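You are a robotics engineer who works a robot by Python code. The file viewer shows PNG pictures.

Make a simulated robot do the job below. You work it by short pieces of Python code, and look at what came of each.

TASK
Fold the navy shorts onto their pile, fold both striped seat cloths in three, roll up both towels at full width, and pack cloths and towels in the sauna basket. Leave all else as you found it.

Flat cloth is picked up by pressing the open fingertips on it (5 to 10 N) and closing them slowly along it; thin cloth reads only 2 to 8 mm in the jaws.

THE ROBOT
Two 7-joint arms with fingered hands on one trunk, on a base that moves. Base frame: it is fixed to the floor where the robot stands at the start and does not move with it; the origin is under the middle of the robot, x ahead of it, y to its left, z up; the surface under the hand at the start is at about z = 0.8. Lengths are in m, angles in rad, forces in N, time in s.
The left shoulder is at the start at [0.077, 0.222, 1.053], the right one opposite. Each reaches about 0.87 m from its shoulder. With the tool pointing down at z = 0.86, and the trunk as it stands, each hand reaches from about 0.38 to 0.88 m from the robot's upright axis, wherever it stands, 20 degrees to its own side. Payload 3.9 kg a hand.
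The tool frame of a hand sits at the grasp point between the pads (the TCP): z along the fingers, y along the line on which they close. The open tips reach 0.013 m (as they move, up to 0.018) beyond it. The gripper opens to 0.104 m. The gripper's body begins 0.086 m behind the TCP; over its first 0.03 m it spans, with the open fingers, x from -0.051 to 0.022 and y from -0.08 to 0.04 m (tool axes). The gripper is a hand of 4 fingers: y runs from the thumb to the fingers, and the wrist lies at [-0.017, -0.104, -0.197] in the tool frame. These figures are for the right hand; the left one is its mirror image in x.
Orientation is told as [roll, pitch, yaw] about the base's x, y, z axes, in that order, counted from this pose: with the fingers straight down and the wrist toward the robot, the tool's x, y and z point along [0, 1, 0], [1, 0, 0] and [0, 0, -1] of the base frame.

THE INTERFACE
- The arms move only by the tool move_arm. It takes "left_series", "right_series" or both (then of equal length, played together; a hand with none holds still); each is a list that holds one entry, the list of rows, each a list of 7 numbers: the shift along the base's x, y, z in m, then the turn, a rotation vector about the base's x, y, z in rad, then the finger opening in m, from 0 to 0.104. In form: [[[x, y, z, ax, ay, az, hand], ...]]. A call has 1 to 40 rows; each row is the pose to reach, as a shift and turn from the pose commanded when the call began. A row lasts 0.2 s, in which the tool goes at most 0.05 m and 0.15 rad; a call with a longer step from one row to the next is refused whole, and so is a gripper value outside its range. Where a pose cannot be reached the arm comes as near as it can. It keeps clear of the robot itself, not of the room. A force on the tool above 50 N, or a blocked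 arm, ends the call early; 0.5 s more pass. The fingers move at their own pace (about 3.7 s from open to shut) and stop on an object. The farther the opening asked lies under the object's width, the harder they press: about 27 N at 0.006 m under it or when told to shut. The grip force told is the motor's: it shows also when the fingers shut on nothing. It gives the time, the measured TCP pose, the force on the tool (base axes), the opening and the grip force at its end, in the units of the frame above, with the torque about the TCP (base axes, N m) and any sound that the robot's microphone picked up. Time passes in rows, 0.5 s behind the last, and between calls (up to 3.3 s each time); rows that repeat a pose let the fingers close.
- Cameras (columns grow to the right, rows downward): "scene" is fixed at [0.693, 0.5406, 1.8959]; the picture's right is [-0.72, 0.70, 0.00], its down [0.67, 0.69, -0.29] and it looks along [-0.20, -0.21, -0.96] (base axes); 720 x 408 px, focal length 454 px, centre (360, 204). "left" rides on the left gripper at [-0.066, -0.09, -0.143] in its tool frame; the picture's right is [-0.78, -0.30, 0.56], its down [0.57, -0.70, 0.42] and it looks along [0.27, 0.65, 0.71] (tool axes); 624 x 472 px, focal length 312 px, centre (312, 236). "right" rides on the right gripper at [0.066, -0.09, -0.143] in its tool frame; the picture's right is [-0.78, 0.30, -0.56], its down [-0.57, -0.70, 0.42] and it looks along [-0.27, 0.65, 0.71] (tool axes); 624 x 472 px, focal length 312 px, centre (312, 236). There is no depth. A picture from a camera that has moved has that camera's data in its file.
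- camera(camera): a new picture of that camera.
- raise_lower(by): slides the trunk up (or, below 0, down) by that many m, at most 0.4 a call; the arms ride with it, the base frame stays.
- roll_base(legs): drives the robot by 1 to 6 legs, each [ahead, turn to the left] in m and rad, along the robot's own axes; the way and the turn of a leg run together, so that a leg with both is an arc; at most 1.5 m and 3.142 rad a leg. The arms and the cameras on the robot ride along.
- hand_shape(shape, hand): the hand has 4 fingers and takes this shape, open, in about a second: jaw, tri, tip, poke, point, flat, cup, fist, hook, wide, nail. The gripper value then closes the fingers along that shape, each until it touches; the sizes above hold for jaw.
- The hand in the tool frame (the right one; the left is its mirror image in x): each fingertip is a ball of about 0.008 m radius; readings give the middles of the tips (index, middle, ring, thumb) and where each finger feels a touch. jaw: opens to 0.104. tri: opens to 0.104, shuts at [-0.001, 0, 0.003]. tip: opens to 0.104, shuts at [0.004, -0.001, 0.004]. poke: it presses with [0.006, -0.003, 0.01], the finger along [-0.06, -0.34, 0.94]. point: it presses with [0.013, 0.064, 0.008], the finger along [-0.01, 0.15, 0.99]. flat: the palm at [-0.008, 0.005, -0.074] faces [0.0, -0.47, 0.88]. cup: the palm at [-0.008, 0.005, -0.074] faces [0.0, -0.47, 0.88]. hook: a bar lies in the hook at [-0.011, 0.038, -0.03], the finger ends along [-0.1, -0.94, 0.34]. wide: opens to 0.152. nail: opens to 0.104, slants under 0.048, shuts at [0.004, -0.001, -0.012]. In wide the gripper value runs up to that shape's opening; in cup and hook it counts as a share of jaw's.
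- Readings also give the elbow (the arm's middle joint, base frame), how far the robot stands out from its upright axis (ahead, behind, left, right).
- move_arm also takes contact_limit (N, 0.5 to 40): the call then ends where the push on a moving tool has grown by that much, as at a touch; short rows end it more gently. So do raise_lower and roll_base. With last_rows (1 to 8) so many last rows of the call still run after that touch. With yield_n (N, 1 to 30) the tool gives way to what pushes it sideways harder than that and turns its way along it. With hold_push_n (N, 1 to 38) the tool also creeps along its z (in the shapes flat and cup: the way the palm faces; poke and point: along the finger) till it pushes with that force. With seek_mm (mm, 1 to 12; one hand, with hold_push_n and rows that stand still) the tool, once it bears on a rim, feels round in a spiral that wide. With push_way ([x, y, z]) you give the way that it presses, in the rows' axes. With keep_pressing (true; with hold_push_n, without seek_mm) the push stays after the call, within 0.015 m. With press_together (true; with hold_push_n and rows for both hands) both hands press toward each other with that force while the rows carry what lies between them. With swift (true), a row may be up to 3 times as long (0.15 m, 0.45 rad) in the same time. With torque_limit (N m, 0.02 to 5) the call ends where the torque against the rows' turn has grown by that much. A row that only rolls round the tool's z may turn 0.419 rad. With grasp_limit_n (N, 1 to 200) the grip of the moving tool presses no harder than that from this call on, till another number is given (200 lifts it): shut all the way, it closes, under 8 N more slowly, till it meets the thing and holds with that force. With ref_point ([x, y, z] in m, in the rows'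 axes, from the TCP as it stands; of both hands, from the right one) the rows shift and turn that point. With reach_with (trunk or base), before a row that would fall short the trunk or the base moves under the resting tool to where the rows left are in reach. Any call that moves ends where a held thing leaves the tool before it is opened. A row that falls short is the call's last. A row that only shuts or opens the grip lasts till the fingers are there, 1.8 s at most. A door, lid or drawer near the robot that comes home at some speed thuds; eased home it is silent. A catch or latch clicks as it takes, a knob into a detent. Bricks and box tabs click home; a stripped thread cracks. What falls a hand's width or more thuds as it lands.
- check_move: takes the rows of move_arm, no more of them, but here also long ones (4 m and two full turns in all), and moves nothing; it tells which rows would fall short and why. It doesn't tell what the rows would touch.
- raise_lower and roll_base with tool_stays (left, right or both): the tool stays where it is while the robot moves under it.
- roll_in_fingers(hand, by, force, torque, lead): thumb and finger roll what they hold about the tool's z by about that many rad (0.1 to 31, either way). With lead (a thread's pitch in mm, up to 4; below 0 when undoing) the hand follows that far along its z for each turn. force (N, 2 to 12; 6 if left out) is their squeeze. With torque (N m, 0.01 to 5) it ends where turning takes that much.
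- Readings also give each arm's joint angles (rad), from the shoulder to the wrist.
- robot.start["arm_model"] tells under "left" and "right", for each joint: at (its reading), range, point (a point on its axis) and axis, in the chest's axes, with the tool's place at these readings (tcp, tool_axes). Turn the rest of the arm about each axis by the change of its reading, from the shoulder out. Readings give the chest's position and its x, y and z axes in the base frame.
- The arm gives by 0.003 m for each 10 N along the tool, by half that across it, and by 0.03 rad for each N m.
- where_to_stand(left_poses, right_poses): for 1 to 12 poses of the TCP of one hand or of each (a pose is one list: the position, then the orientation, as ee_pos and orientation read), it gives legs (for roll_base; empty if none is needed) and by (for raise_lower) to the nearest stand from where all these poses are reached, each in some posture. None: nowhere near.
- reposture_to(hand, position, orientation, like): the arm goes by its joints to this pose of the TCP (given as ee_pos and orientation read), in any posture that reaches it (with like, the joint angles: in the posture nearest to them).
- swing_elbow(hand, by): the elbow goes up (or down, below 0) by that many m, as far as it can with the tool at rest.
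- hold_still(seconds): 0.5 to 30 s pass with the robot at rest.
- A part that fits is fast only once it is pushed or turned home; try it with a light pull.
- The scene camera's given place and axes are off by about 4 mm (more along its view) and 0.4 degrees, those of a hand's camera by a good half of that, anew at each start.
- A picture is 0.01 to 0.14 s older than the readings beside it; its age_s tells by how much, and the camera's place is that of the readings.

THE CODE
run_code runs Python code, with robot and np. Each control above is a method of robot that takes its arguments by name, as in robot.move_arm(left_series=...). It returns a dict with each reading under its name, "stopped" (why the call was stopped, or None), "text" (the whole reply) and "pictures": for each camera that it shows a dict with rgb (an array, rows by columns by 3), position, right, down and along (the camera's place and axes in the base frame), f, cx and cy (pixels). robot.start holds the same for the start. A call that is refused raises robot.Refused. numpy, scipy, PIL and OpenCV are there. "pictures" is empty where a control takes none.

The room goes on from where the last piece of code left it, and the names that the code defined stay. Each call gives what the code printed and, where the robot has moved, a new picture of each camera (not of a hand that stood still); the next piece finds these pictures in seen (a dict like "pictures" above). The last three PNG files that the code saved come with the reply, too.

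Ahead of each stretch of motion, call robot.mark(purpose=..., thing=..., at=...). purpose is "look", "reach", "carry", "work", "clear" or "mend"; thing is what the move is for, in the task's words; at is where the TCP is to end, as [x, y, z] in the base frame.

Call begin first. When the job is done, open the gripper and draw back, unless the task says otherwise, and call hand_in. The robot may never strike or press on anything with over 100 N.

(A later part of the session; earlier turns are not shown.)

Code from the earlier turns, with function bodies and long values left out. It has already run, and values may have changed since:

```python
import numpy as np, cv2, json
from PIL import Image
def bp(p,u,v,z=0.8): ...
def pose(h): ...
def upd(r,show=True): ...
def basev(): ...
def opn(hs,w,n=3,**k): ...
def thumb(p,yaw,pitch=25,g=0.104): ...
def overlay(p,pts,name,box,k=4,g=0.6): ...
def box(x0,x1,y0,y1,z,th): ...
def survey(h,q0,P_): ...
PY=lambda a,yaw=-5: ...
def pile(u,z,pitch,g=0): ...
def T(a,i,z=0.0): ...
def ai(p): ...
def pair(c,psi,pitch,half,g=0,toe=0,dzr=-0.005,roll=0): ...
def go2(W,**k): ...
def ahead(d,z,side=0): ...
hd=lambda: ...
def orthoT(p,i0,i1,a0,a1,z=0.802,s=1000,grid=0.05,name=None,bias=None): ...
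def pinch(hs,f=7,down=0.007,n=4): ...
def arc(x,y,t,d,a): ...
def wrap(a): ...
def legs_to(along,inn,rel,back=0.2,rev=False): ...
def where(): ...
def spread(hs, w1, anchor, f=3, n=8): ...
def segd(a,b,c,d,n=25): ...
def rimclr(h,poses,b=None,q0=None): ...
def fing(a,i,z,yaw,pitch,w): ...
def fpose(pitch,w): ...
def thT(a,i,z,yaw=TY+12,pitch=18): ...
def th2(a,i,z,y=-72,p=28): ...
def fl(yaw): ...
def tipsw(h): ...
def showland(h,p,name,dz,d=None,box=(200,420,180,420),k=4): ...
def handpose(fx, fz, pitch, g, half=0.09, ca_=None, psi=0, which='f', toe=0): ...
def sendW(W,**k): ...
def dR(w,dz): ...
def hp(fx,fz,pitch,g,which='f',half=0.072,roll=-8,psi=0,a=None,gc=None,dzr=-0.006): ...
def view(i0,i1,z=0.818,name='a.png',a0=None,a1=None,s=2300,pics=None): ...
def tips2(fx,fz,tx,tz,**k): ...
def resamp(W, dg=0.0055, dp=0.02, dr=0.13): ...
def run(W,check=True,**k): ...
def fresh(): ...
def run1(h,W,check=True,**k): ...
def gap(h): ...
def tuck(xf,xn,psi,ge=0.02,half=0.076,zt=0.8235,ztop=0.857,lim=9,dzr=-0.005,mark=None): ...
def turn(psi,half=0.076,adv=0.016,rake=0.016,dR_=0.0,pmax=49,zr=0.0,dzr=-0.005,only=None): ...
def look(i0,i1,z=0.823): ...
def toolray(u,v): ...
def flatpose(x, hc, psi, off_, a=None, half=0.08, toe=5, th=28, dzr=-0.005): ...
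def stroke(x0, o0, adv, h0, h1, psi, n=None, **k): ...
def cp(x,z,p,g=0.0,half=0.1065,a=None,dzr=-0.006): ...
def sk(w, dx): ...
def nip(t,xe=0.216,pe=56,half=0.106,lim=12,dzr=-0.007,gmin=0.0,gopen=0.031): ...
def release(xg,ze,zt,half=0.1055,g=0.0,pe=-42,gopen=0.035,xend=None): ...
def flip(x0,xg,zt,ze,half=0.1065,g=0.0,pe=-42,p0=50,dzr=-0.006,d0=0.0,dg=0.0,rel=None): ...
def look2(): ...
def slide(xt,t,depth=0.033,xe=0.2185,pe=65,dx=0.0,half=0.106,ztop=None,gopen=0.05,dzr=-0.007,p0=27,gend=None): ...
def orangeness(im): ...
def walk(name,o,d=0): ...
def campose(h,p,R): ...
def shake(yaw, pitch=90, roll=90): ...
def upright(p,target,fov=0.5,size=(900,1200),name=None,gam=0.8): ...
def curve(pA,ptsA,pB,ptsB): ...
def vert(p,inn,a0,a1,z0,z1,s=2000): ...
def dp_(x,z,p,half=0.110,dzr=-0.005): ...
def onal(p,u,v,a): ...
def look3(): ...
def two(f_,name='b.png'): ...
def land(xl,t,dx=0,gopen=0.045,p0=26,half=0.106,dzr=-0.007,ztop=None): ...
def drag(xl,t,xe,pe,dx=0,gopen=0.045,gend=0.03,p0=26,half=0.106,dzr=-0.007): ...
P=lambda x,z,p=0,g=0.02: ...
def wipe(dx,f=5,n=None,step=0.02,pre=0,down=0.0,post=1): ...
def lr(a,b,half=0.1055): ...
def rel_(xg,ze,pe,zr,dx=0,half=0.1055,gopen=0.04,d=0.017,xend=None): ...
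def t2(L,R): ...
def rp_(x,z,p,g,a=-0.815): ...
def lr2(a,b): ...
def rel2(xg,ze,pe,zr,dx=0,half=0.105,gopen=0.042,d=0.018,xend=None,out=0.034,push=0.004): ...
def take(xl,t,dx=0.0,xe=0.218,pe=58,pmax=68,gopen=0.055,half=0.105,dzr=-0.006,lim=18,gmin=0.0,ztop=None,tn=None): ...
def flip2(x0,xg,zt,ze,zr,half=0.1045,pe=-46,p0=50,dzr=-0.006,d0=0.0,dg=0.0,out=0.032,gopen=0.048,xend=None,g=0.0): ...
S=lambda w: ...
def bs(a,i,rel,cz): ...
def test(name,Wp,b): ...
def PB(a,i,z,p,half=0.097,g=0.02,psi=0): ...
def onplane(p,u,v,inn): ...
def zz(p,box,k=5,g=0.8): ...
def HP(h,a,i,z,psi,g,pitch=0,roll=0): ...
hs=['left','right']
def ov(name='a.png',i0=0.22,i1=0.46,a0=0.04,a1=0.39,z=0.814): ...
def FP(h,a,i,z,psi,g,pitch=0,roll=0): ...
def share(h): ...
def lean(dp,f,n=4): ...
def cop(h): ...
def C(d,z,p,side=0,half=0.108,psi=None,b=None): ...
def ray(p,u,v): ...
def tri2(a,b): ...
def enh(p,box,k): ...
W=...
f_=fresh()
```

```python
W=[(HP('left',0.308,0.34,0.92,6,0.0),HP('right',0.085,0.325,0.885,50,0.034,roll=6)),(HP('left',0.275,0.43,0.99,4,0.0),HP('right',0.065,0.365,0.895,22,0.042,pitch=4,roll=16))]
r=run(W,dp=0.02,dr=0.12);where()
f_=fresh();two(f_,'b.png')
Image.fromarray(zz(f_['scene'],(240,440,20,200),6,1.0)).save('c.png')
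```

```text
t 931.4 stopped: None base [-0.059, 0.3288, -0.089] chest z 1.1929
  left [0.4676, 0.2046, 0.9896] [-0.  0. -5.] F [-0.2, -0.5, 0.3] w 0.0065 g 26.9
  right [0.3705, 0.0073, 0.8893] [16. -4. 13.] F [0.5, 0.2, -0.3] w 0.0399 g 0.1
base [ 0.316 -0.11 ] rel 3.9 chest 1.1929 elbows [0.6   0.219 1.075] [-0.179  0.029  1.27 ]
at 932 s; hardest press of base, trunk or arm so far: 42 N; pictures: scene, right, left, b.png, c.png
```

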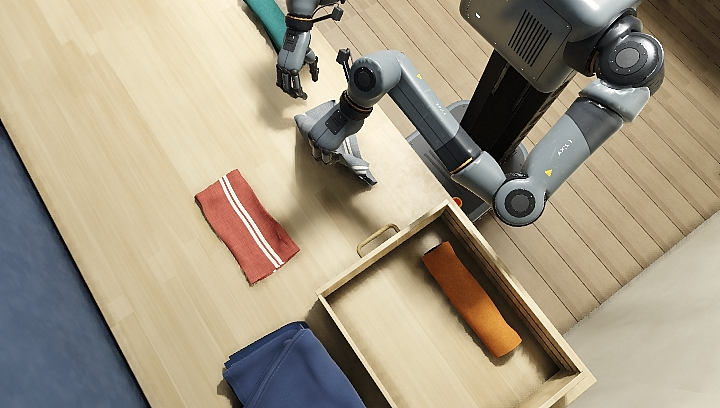

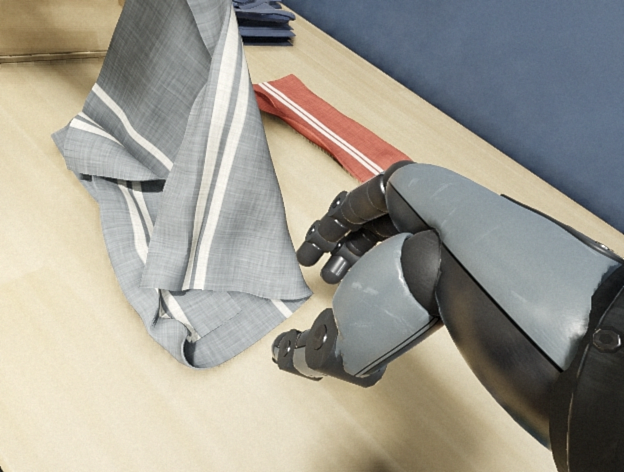

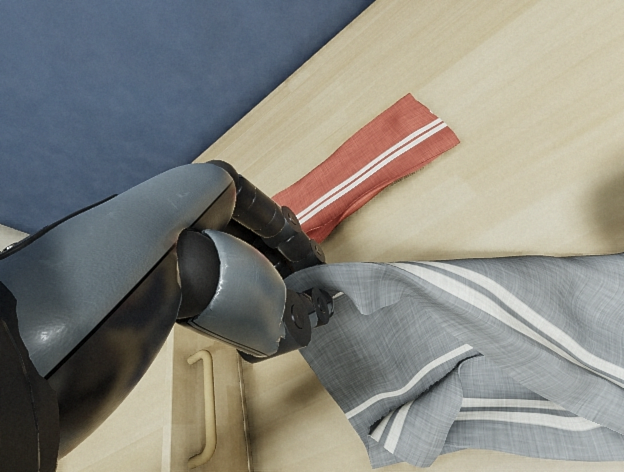

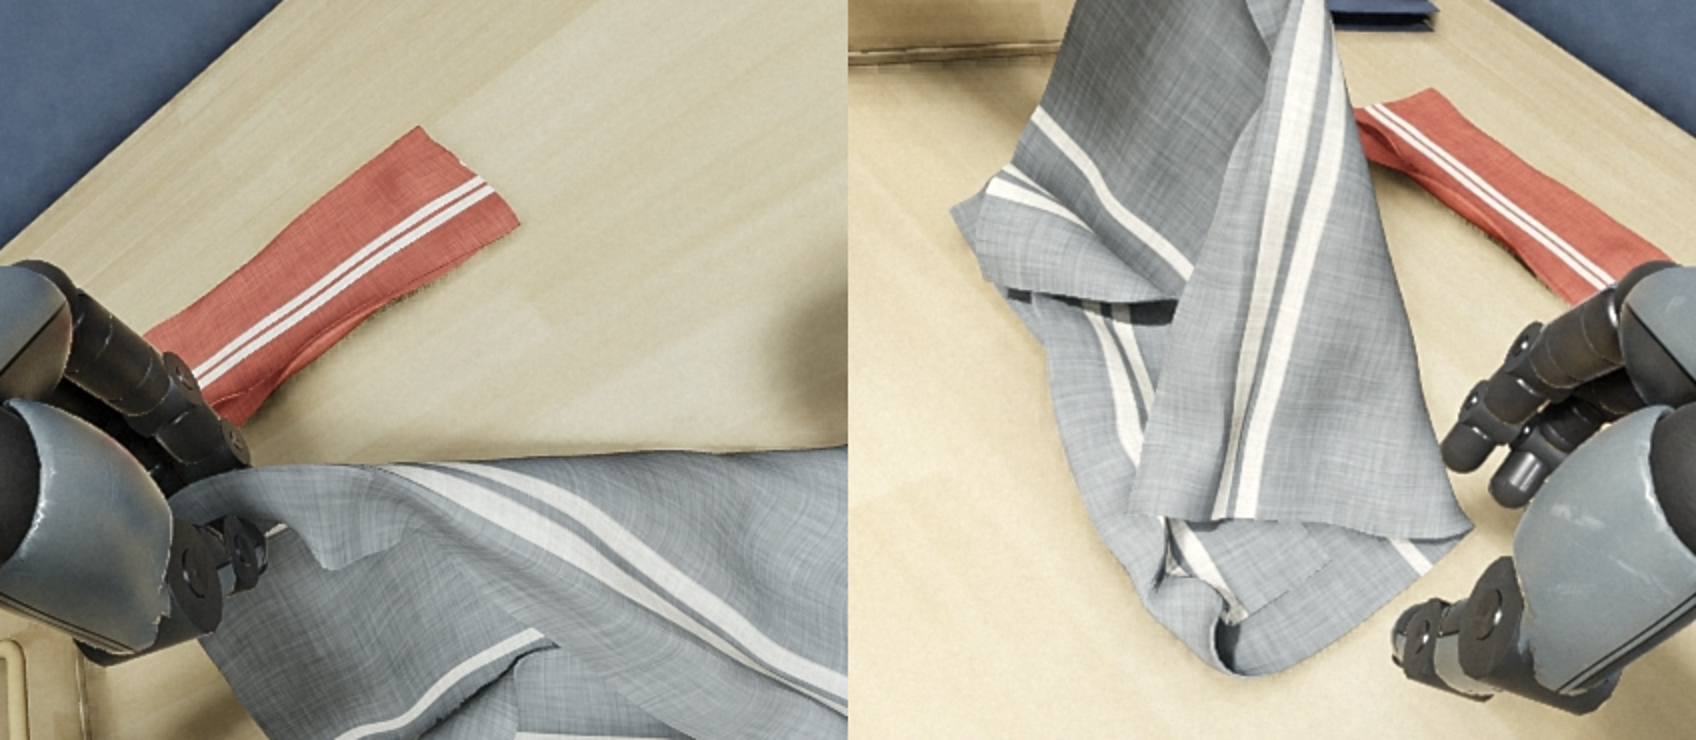

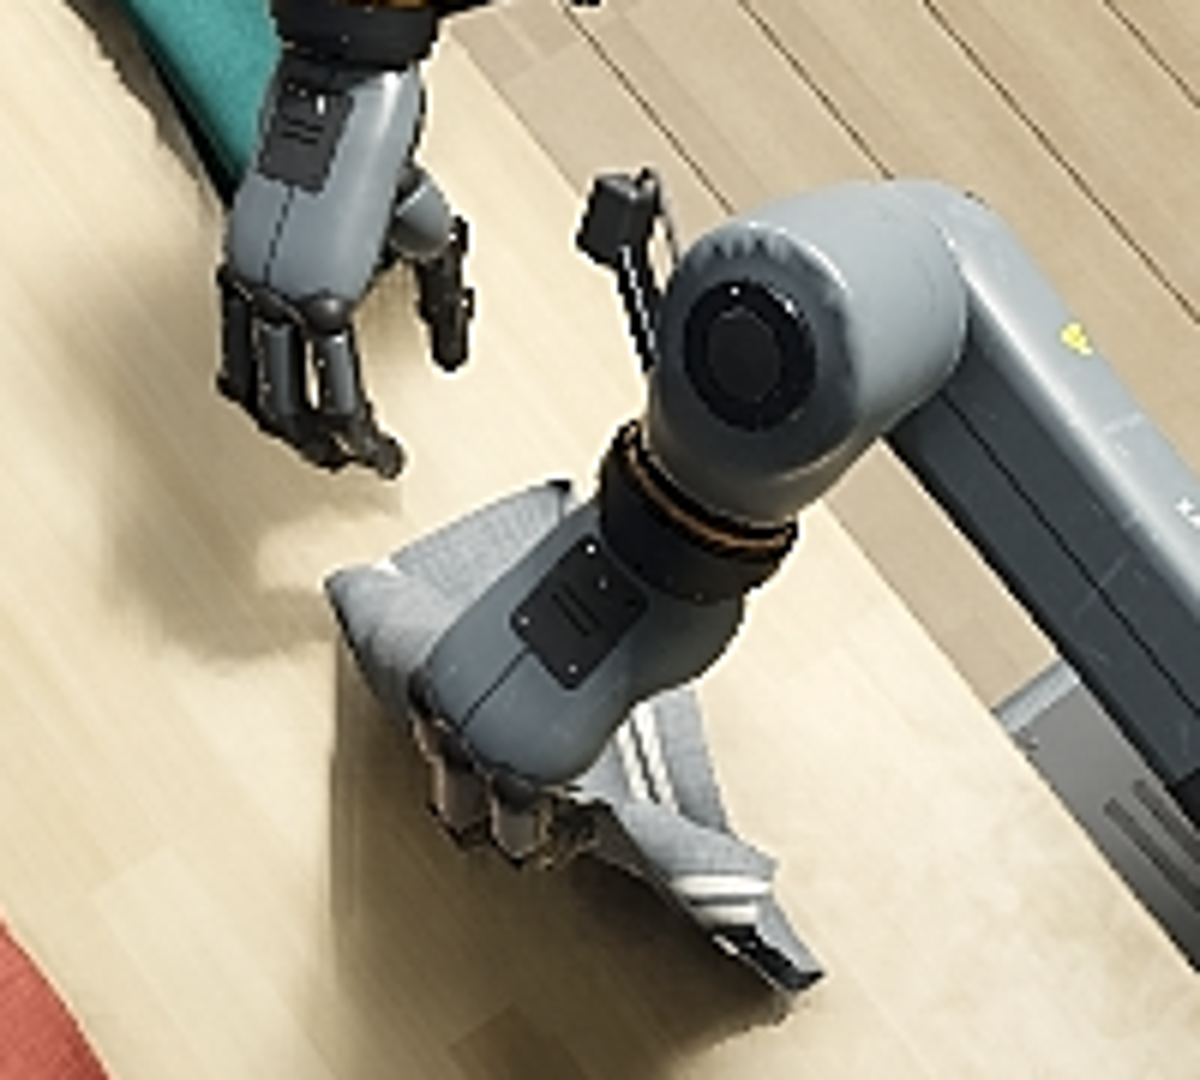

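```python
pR=f_['right'];Lp=pose('left')[0]
o,d=ray(pR,141,287);o2,d2=ray(pR,196,289)
for s in np.arange(0.17,0.30,0.015):
    P=o+s*d;Q=o2+((P-o2)@d2)*d2
    print(round(s,3),ai(P),'to left pinch %.3f'%np.linalg.norm(P-Lp),'to F %.3f'%np.linalg.norm(P-bp(pR,311,294,0.812)),'min to stripe %.3f'%np.linalg.norm(P-Q))
print('F',ai(bp(pR,311,294,0.812)),tri2((pR,311,294),(f_['scene'],294.7,117)),'N',tri2((pR,192,368),(f_['scene'],334.5,100.5)))
Image.fromarray(zz(pR,(40,330,60,380),4,0.7)).save('a.png');Image.fromarray(zz(f_['left'],(290,624,240,472),4,0.7)).save('b.png')
```

```text
0.17 [0.123 0.303 0.89 ] to left pinch 0.222 to F 0.150 min to stripe 0.025
0.185 [0.13  0.307 0.877] to left pinch 0.221 to F 0.143 min to stripe 0.027
0.2 [0.137 0.31  0.864] to left pinch 0.222 to F 0.138 min to stripe 0.029
0.215 [0.143 0.314 0.851] to left pinch 0.224 to F 0.134 min to stripe 0.031
0.23 [0.15  0.317 0.838] to left pinch 0.227 to F 0.132 min to stripe 0.033
0.245 [0.157 0.321 0.825] to left pinch 0.231 to F 0.131 min to stripe 0.035
0.26 [0.163 0.324 0.812] to left pinch 0.235 to F 0.132 min to stripe 0.037
0.275 [0.17  0.328 0.799] to left pinch 0.241 to F 0.135 min to stripe 0.040
0.29 [0.177 0.331 0.786] to left pinch 0.247 to F 0.139 min to stripe 0.042
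F [0.074 0.422 0.812] (array([0.077, 0.419, 0.813]), 0.0071) N (array([0.097, 0.309, 0.814]), 0.0128)
at 932 s; hardest press of base, trunk or arm so far: 42 N; pictures: a.png, b.png
```

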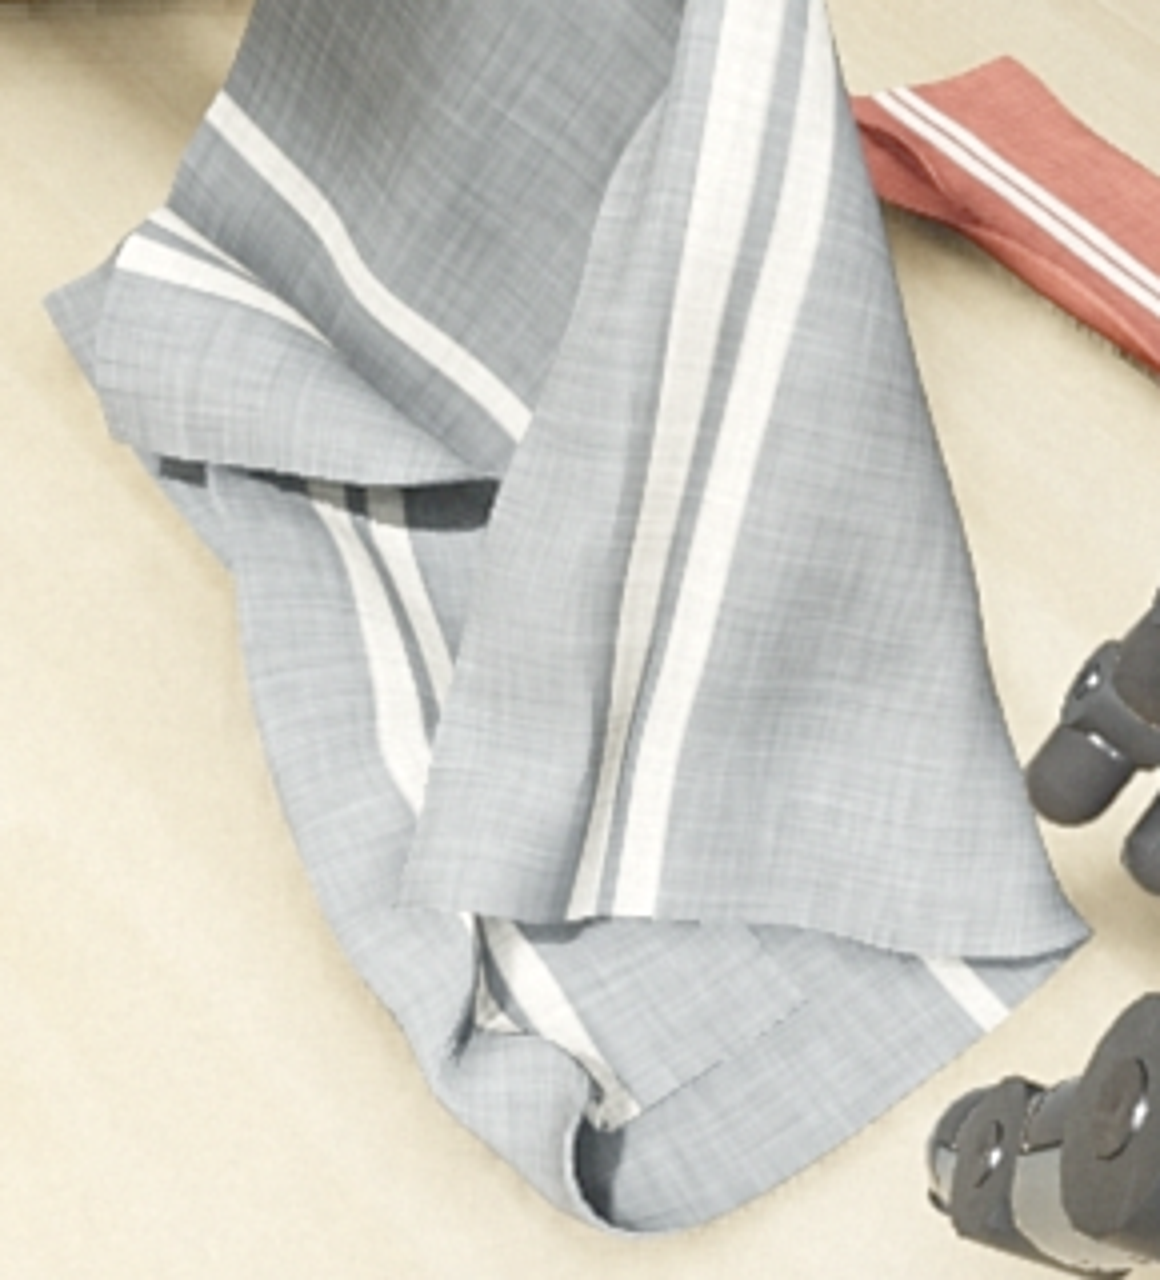

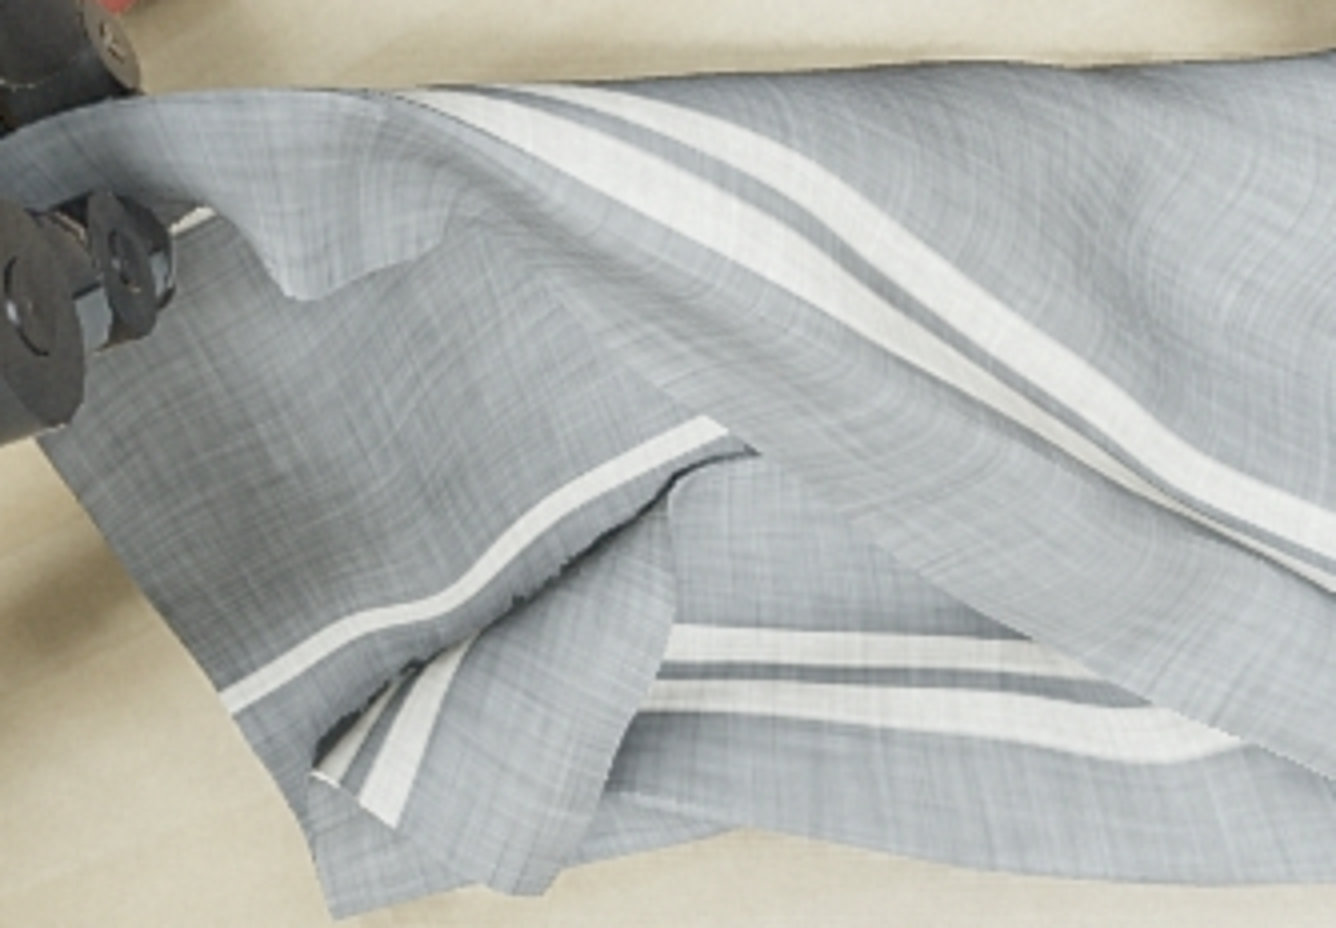

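```python
robot.mark(purpose='mend',thing='grey seat cloth',at=[float(v) for v in T(0.27,0.47,1.285)])
r=upd(robot.raise_lower(by=0.10),False)
W=[(HP('left',0.272,0.445,1.18,4,0.0,pitch=6),HP('right',0.05,0.375,1.02,22,0.046,pitch=14,roll=20)),(HP('left',0.27,0.47,1.285,4,0.0,pitch=14),HP('right',0.04,0.39,1.04,22,0.05,pitch=24,roll=24))]
r=run(W,dp=0.025,dr=0.12);where()
f_=fresh();Image.fromarray(np.hstack([f_['left']['rgb'],f_['right']['rgb']])).resize((1872,708),Image.BICUBIC).save('b.png')
Image.fromarray(zz(f_['scene'],(200,440,0,220),5,1.0)).save('c.png')
```

```text
t 938.6 stopped: None base [-0.0591, 0.3288, -0.089] chest z 1.2917
  left [0.5066, 0.1942, 1.2862] [  0. -14.  -5.] F [-0.1, -0.7, -0.9] w 0.0065 g 27.0
  right [0.3919, -0.02, 1.0355] [ 24. -24.  13.] F [1.0, 0.6, -0.2] w 0.0493 g 0.1
base [ 0.316 -0.11 ] rel 3.9 chest 1.2917 elbows [0.57  0.254 1.271] [-0.18  -0.068  1.216]
at 940 s; hardest press of base, trunk or arm so far: 42 N; pictures: scene, right, left, b.png, c.png
```

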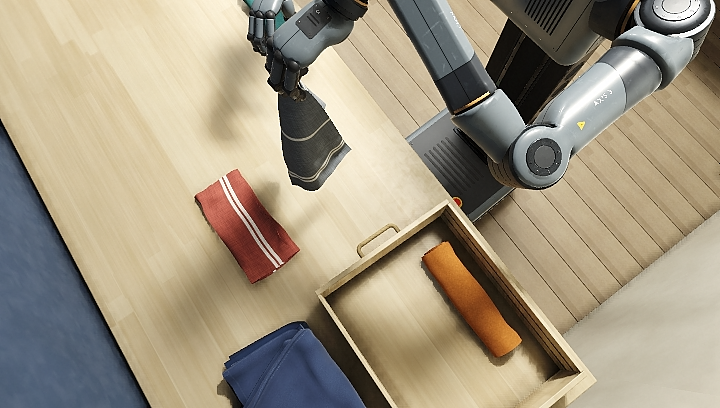

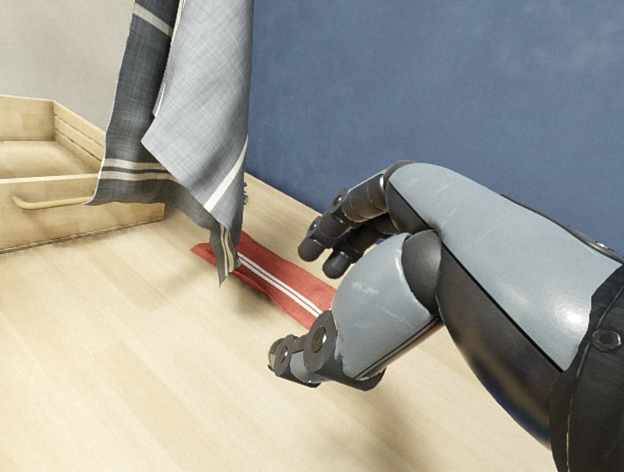

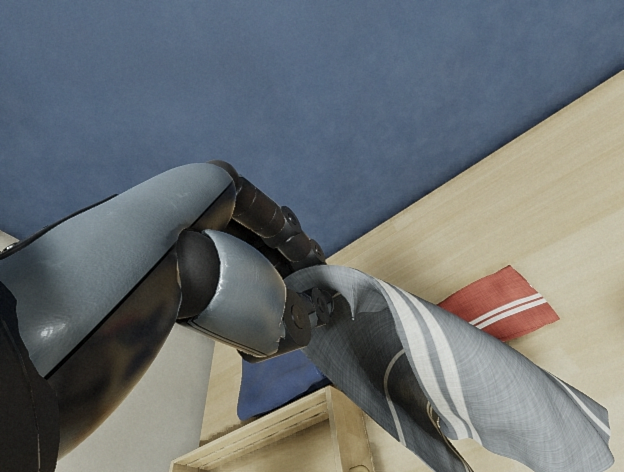

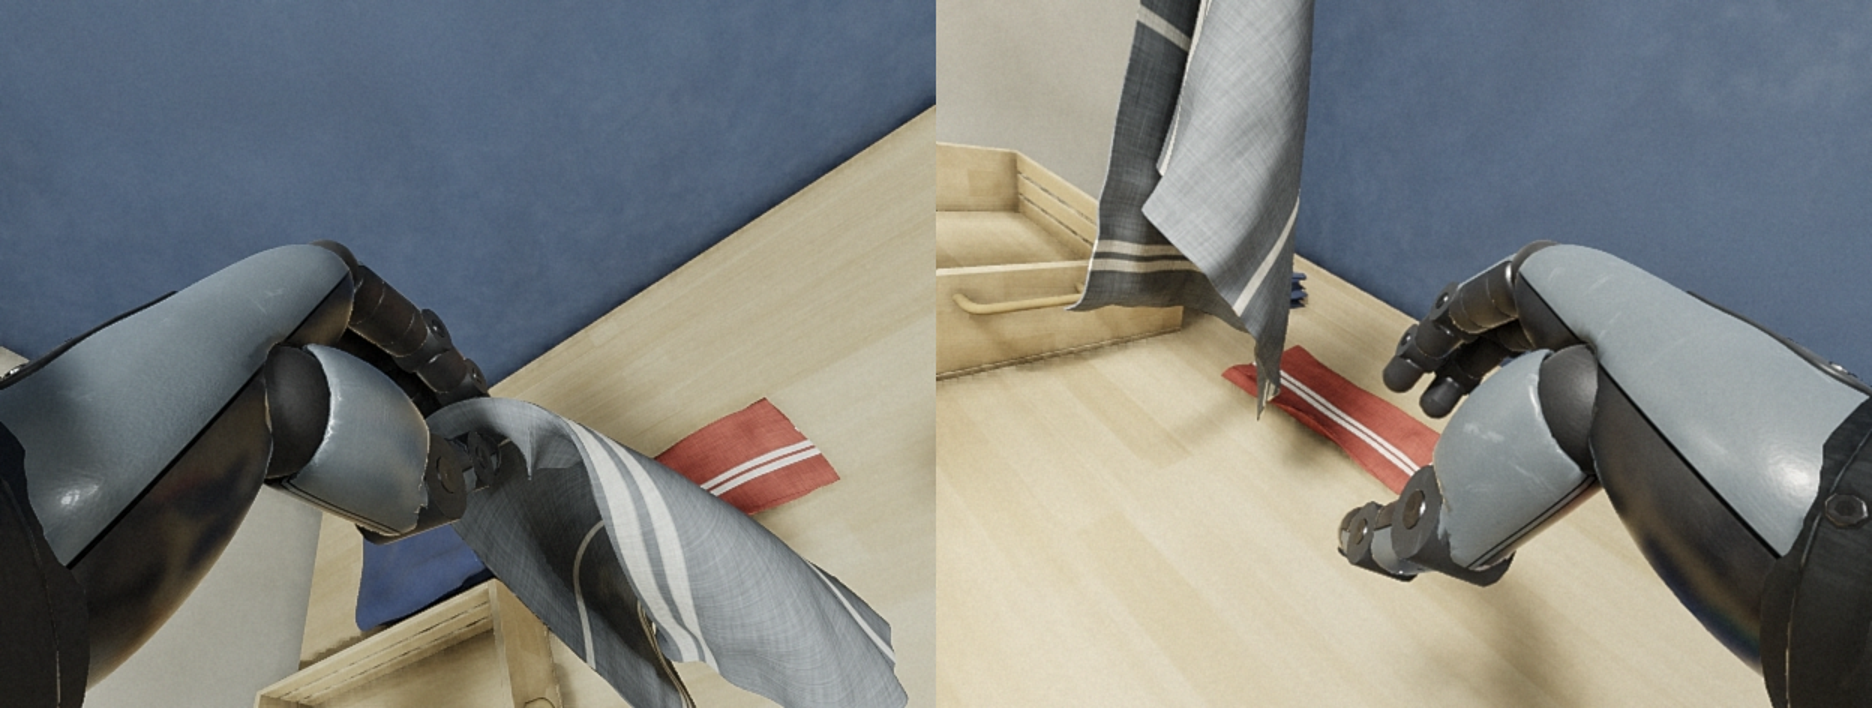

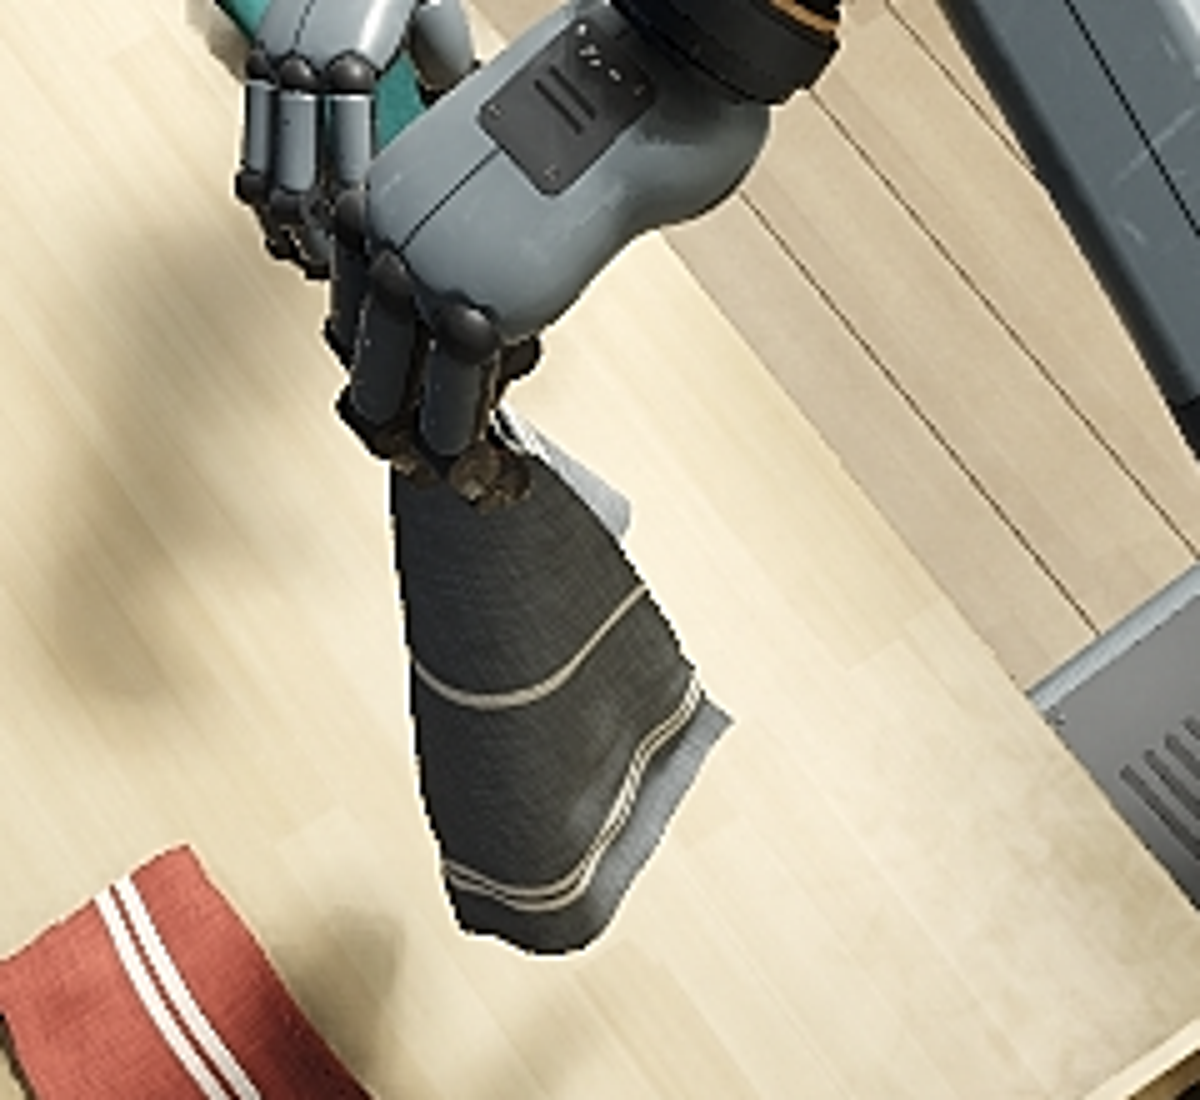

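```python
Lw=[HP('left',0.20,0.39,1.275,28,0.0,pitch=12),HP('left',0.15,0.335,1.22,42,0.0,pitch=8),HP('left',0.165,0.345,1.14,44,0.0,pitch=5),HP('left',0.27,0.42,1.0,40,0.0,pitch=2),HP('left',0.375,0.495,0.885,25,0.0)]
Rw=[HP('right',-0.03,0.40,1.02,16,0.046,pitch=18,roll=18),HP('right',-0.07,0.41,0.99,10,0.044,pitch=10,roll=10),HP('right',-0.07,0.41,0.97,6,0.04,pitch=6,roll=5),HP('right',-0.02,0.40,0.95,0,0.038,pitch=2),HP('right',0.07,0.385,0.94,-10,0.034)]
W=list(zip(Lw,Rw))
test('lay',W,basev())
for w in W:
    print([round(float(np.linalg.norm(a-b)),3) for a,b in[(campose('left',*w[0][:2])['position'],campose('right',*w[1][:2])['position']),(campose('left',*w[0][:2])['position'],w[1][0]+w[1][1]@np.array([-0.017,-0.104,-0.197]))]])
run(W,dp=0.03,dr=0.12,check='only')
```

```text
lay
   l e0.000 m0.06 rim0.52 elb[0.5, 0.23, 1.43] d0.50 | e0.000 m0.06 rim0.54 elb[0.42, 0.2, 1.44] d0.54 | e0.000 m0.17 rim0.50 elb[0.44, 0.22, 1.41] d0.52 | e0.000 m0.50 rim0.38 elb[0.52, 0.25, 1.35] d0.50 | e0.000 m0.48 rim0.23 elb[0.58, 0.25, 1.3] d0.52
   r e0.000 m0.41 rim0.69 elb[-0.19, -0.06, 1.25] d0.42 | e0.000 m0.46 rim0.69 elb[-0.19, -0.03, 1.3] d0.43 | e0.000 m0.44 rim0.66 elb[-0.19, -0.04, 1.25] d0.42 | e0.000 m0.35 rim0.58 elb[-0.18, -0.03, 1.2] d0.38 | e0.000 m0.27 rim0.48 elb[-0.14, 0.0, 1.13] d0.35
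[0.299, 0.339]
[0.244, 0.26]
[0.189, 0.209]
[0.151, 0.22]
[0.19, 0.281]
CHECK 22 every row is in reach
at 943 s; hardest press of base, trunk or arm so far: 42 N; pictures: scene
```

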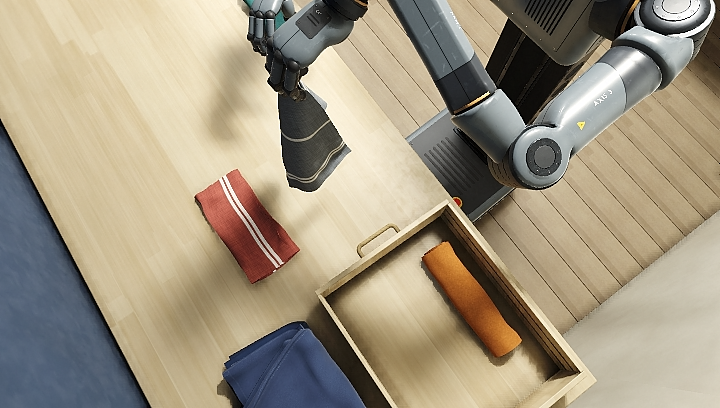

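```python
Lw=[HP('left',0.20,0.39,1.28,26,0.0,pitch=12),HP('left',0.145,0.335,1.265,40,0.0,pitch=10),HP('left',0.172,0.354,1.15,43,0.0,pitch=5),HP('left',0.275,0.425,1.015,40,0.0,pitch=2),HP('left',0.375,0.495,0.89,25,0.0)]
W=list(zip(Lw,Rw))
r=run(W,dp=0.026,dr=0.1);where()
f_=fresh();Image.fromarray(np.hstack([f_['left']['rgb'],f_['right']['rgb']])).resize((1872,708),Image.BICUBIC).save('b.png')
Image.fromarray(orthoT(f_['scene'],0.2,0.62,0.0,0.48,z=0.812,s=2200,grid=0.05)).save('c.png')
```

```text
t 950.4 stopped: None base [-0.059, 0.3288, -0.089] chest z 1.2928
  left [0.5478, 0.2943, 0.8892] [ 0.  0. 16.] F [-0.2, -0.3, 0.2] w 0.0063 g 27.4
  right [0.391, 0.0093, 0.9331] [ -0.  -0. -19.] F [0.7, 0.2, -0.4] w 0.0336 g 0.0
base [ 0.316 -0.11 ] rel 3.9 chest 1.2928 elbows [0.565 0.257 1.327] [-0.137 -0.002  1.123]
at 951 s; hardest press of base, trunk or arm so far: 42 N; pictures: scene, right, left, b.png, c.png
```

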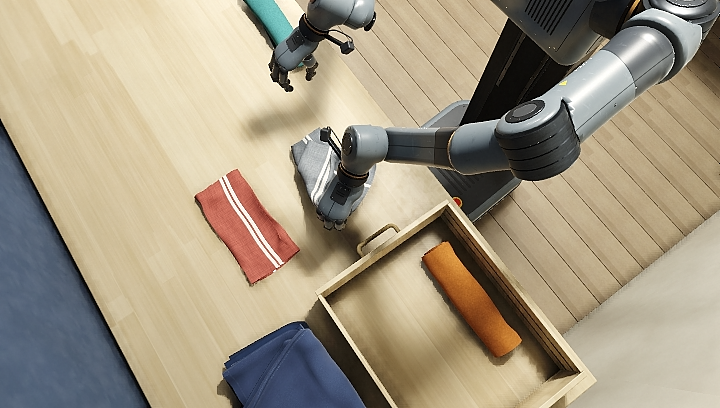

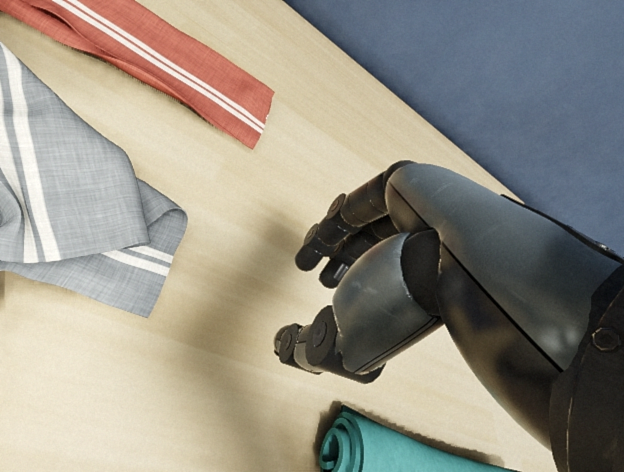

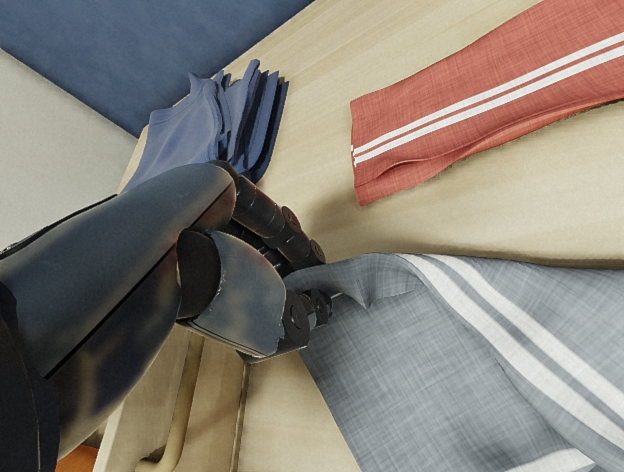

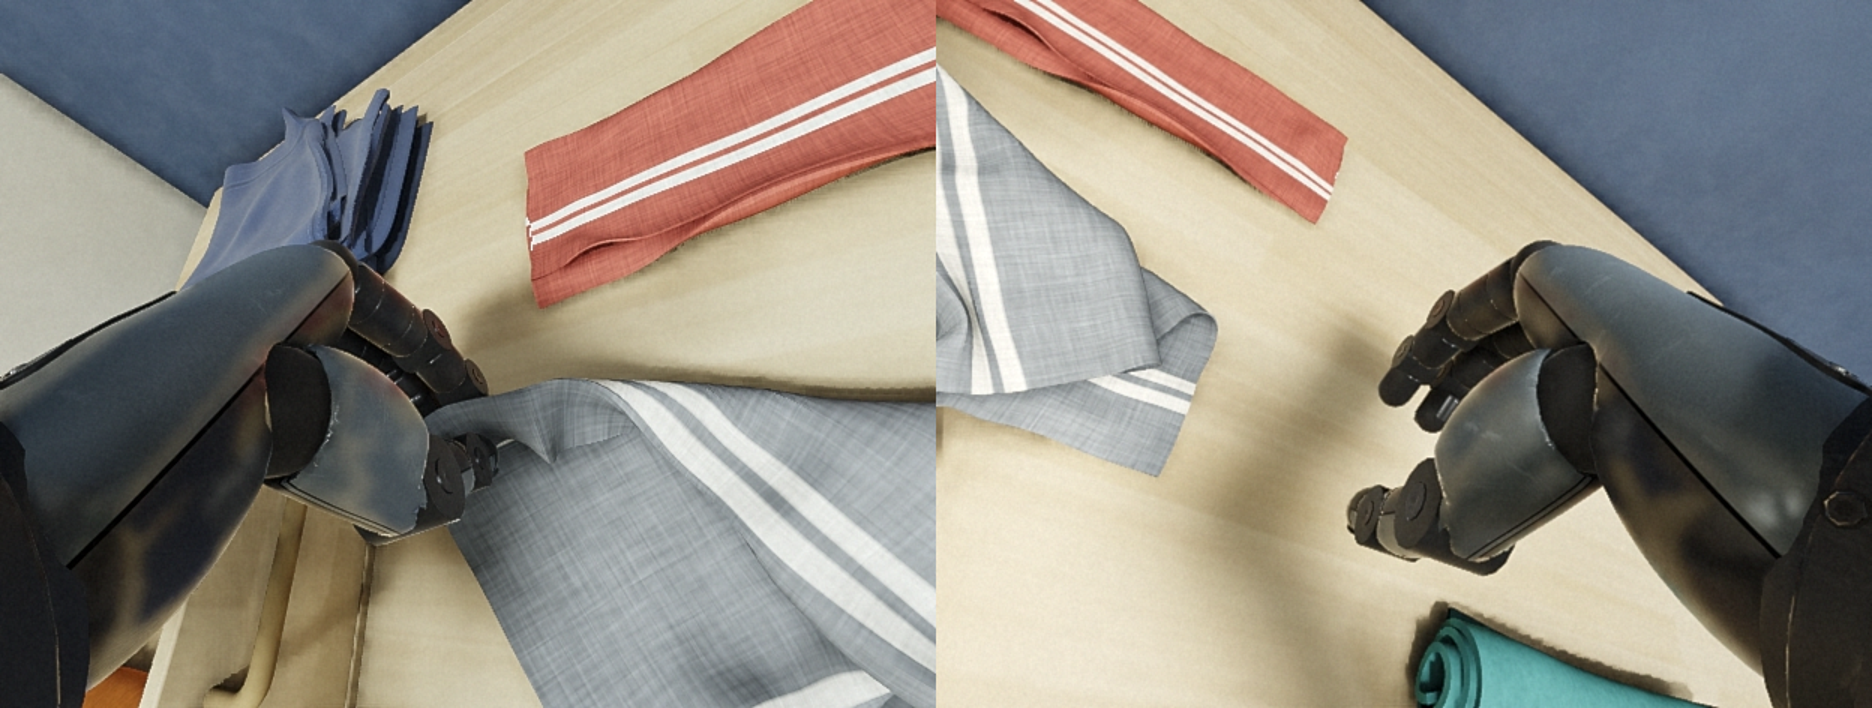

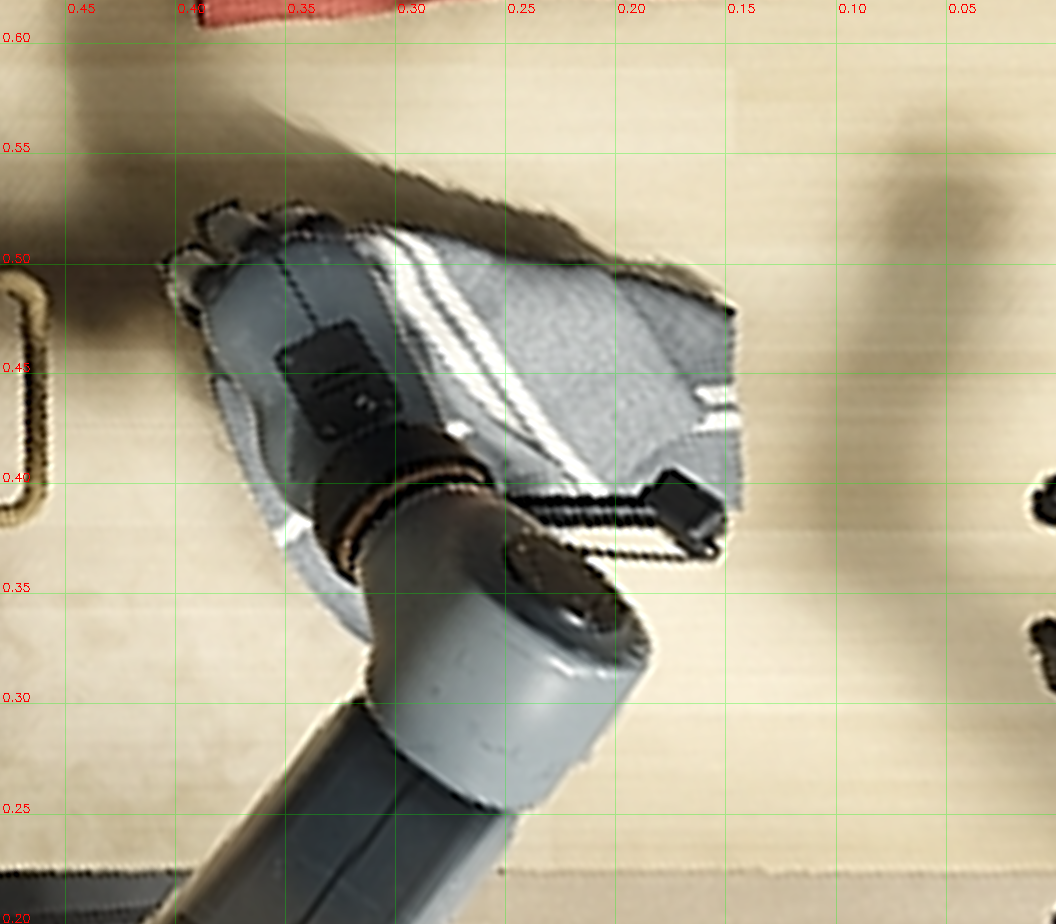

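```python
W=[(HP('left',0.385,0.515,0.885,0,0.0),HP('right',0.13,0.39,0.925,-18,0.034)),(HP('left',0.392,0.53,0.875,-25,0.0),HP('right',0.215,0.40,0.895,-30,0.034,pitch=1))]
test('x',W,basev())
for w in W:print(round(float(np.linalg.norm(campose('left',*w[0][:2])['position']-campose('right',*w[1][:2])['position'])),3))
robot.mark(purpose='reach',thing='grey seat cloth',at=[float(v) for v in W[-1][1][0]])
r=run(W,dp=0.022,dr=0.12);where()
f_=fresh();two(f_,'b.png');ov(i0=0.30,i1=0.58,a0=0.10,a1=0.45,z=0.818)
Image.fromarray(orthoT(f_['scene'],0.2,0.62,0.0,0.48,z=0.812,s=2200,grid=0.05)).save('c.png')
```

```text
x
   l e0.000 m0.27 rim0.20 elb[0.59, 0.25, 1.33] d0.52 | e0.000 m0.26 rim0.17 elb[0.62, 0.25, 1.31] d0.54
   r e0.000 m0.35 rim0.41 elb[-0.09, 0.04, 1.08] d0.36 | e0.000 m0.36 rim0.30 elb[-0.01, 0.08, 1.04] d0.41
0.145
0.086
t 953.6 stopped: None base [-0.059, 0.3288, -0.089] chest z 1.2914
  left [0.5843, 0.304, 0.8751] [  0.   0. -34.] F [-0.3, -0.3, 0.1] w 0.0063 g 27.0
  right [0.4287, 0.1499, 0.8894] [  0.  -1. -39.] F [0.4, 0.3, -0.5] w 0.0336 g 0.1
base [ 0.316 -0.11 ] rel 3.9 chest 1.2914 elbows [0.627 0.244 1.301] [-0.011  0.077  1.04 ]
at 954 s; hardest press of base, trunk or arm so far: 42 N; pictures: scene, right, left, b.png, a.png, c.png
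```

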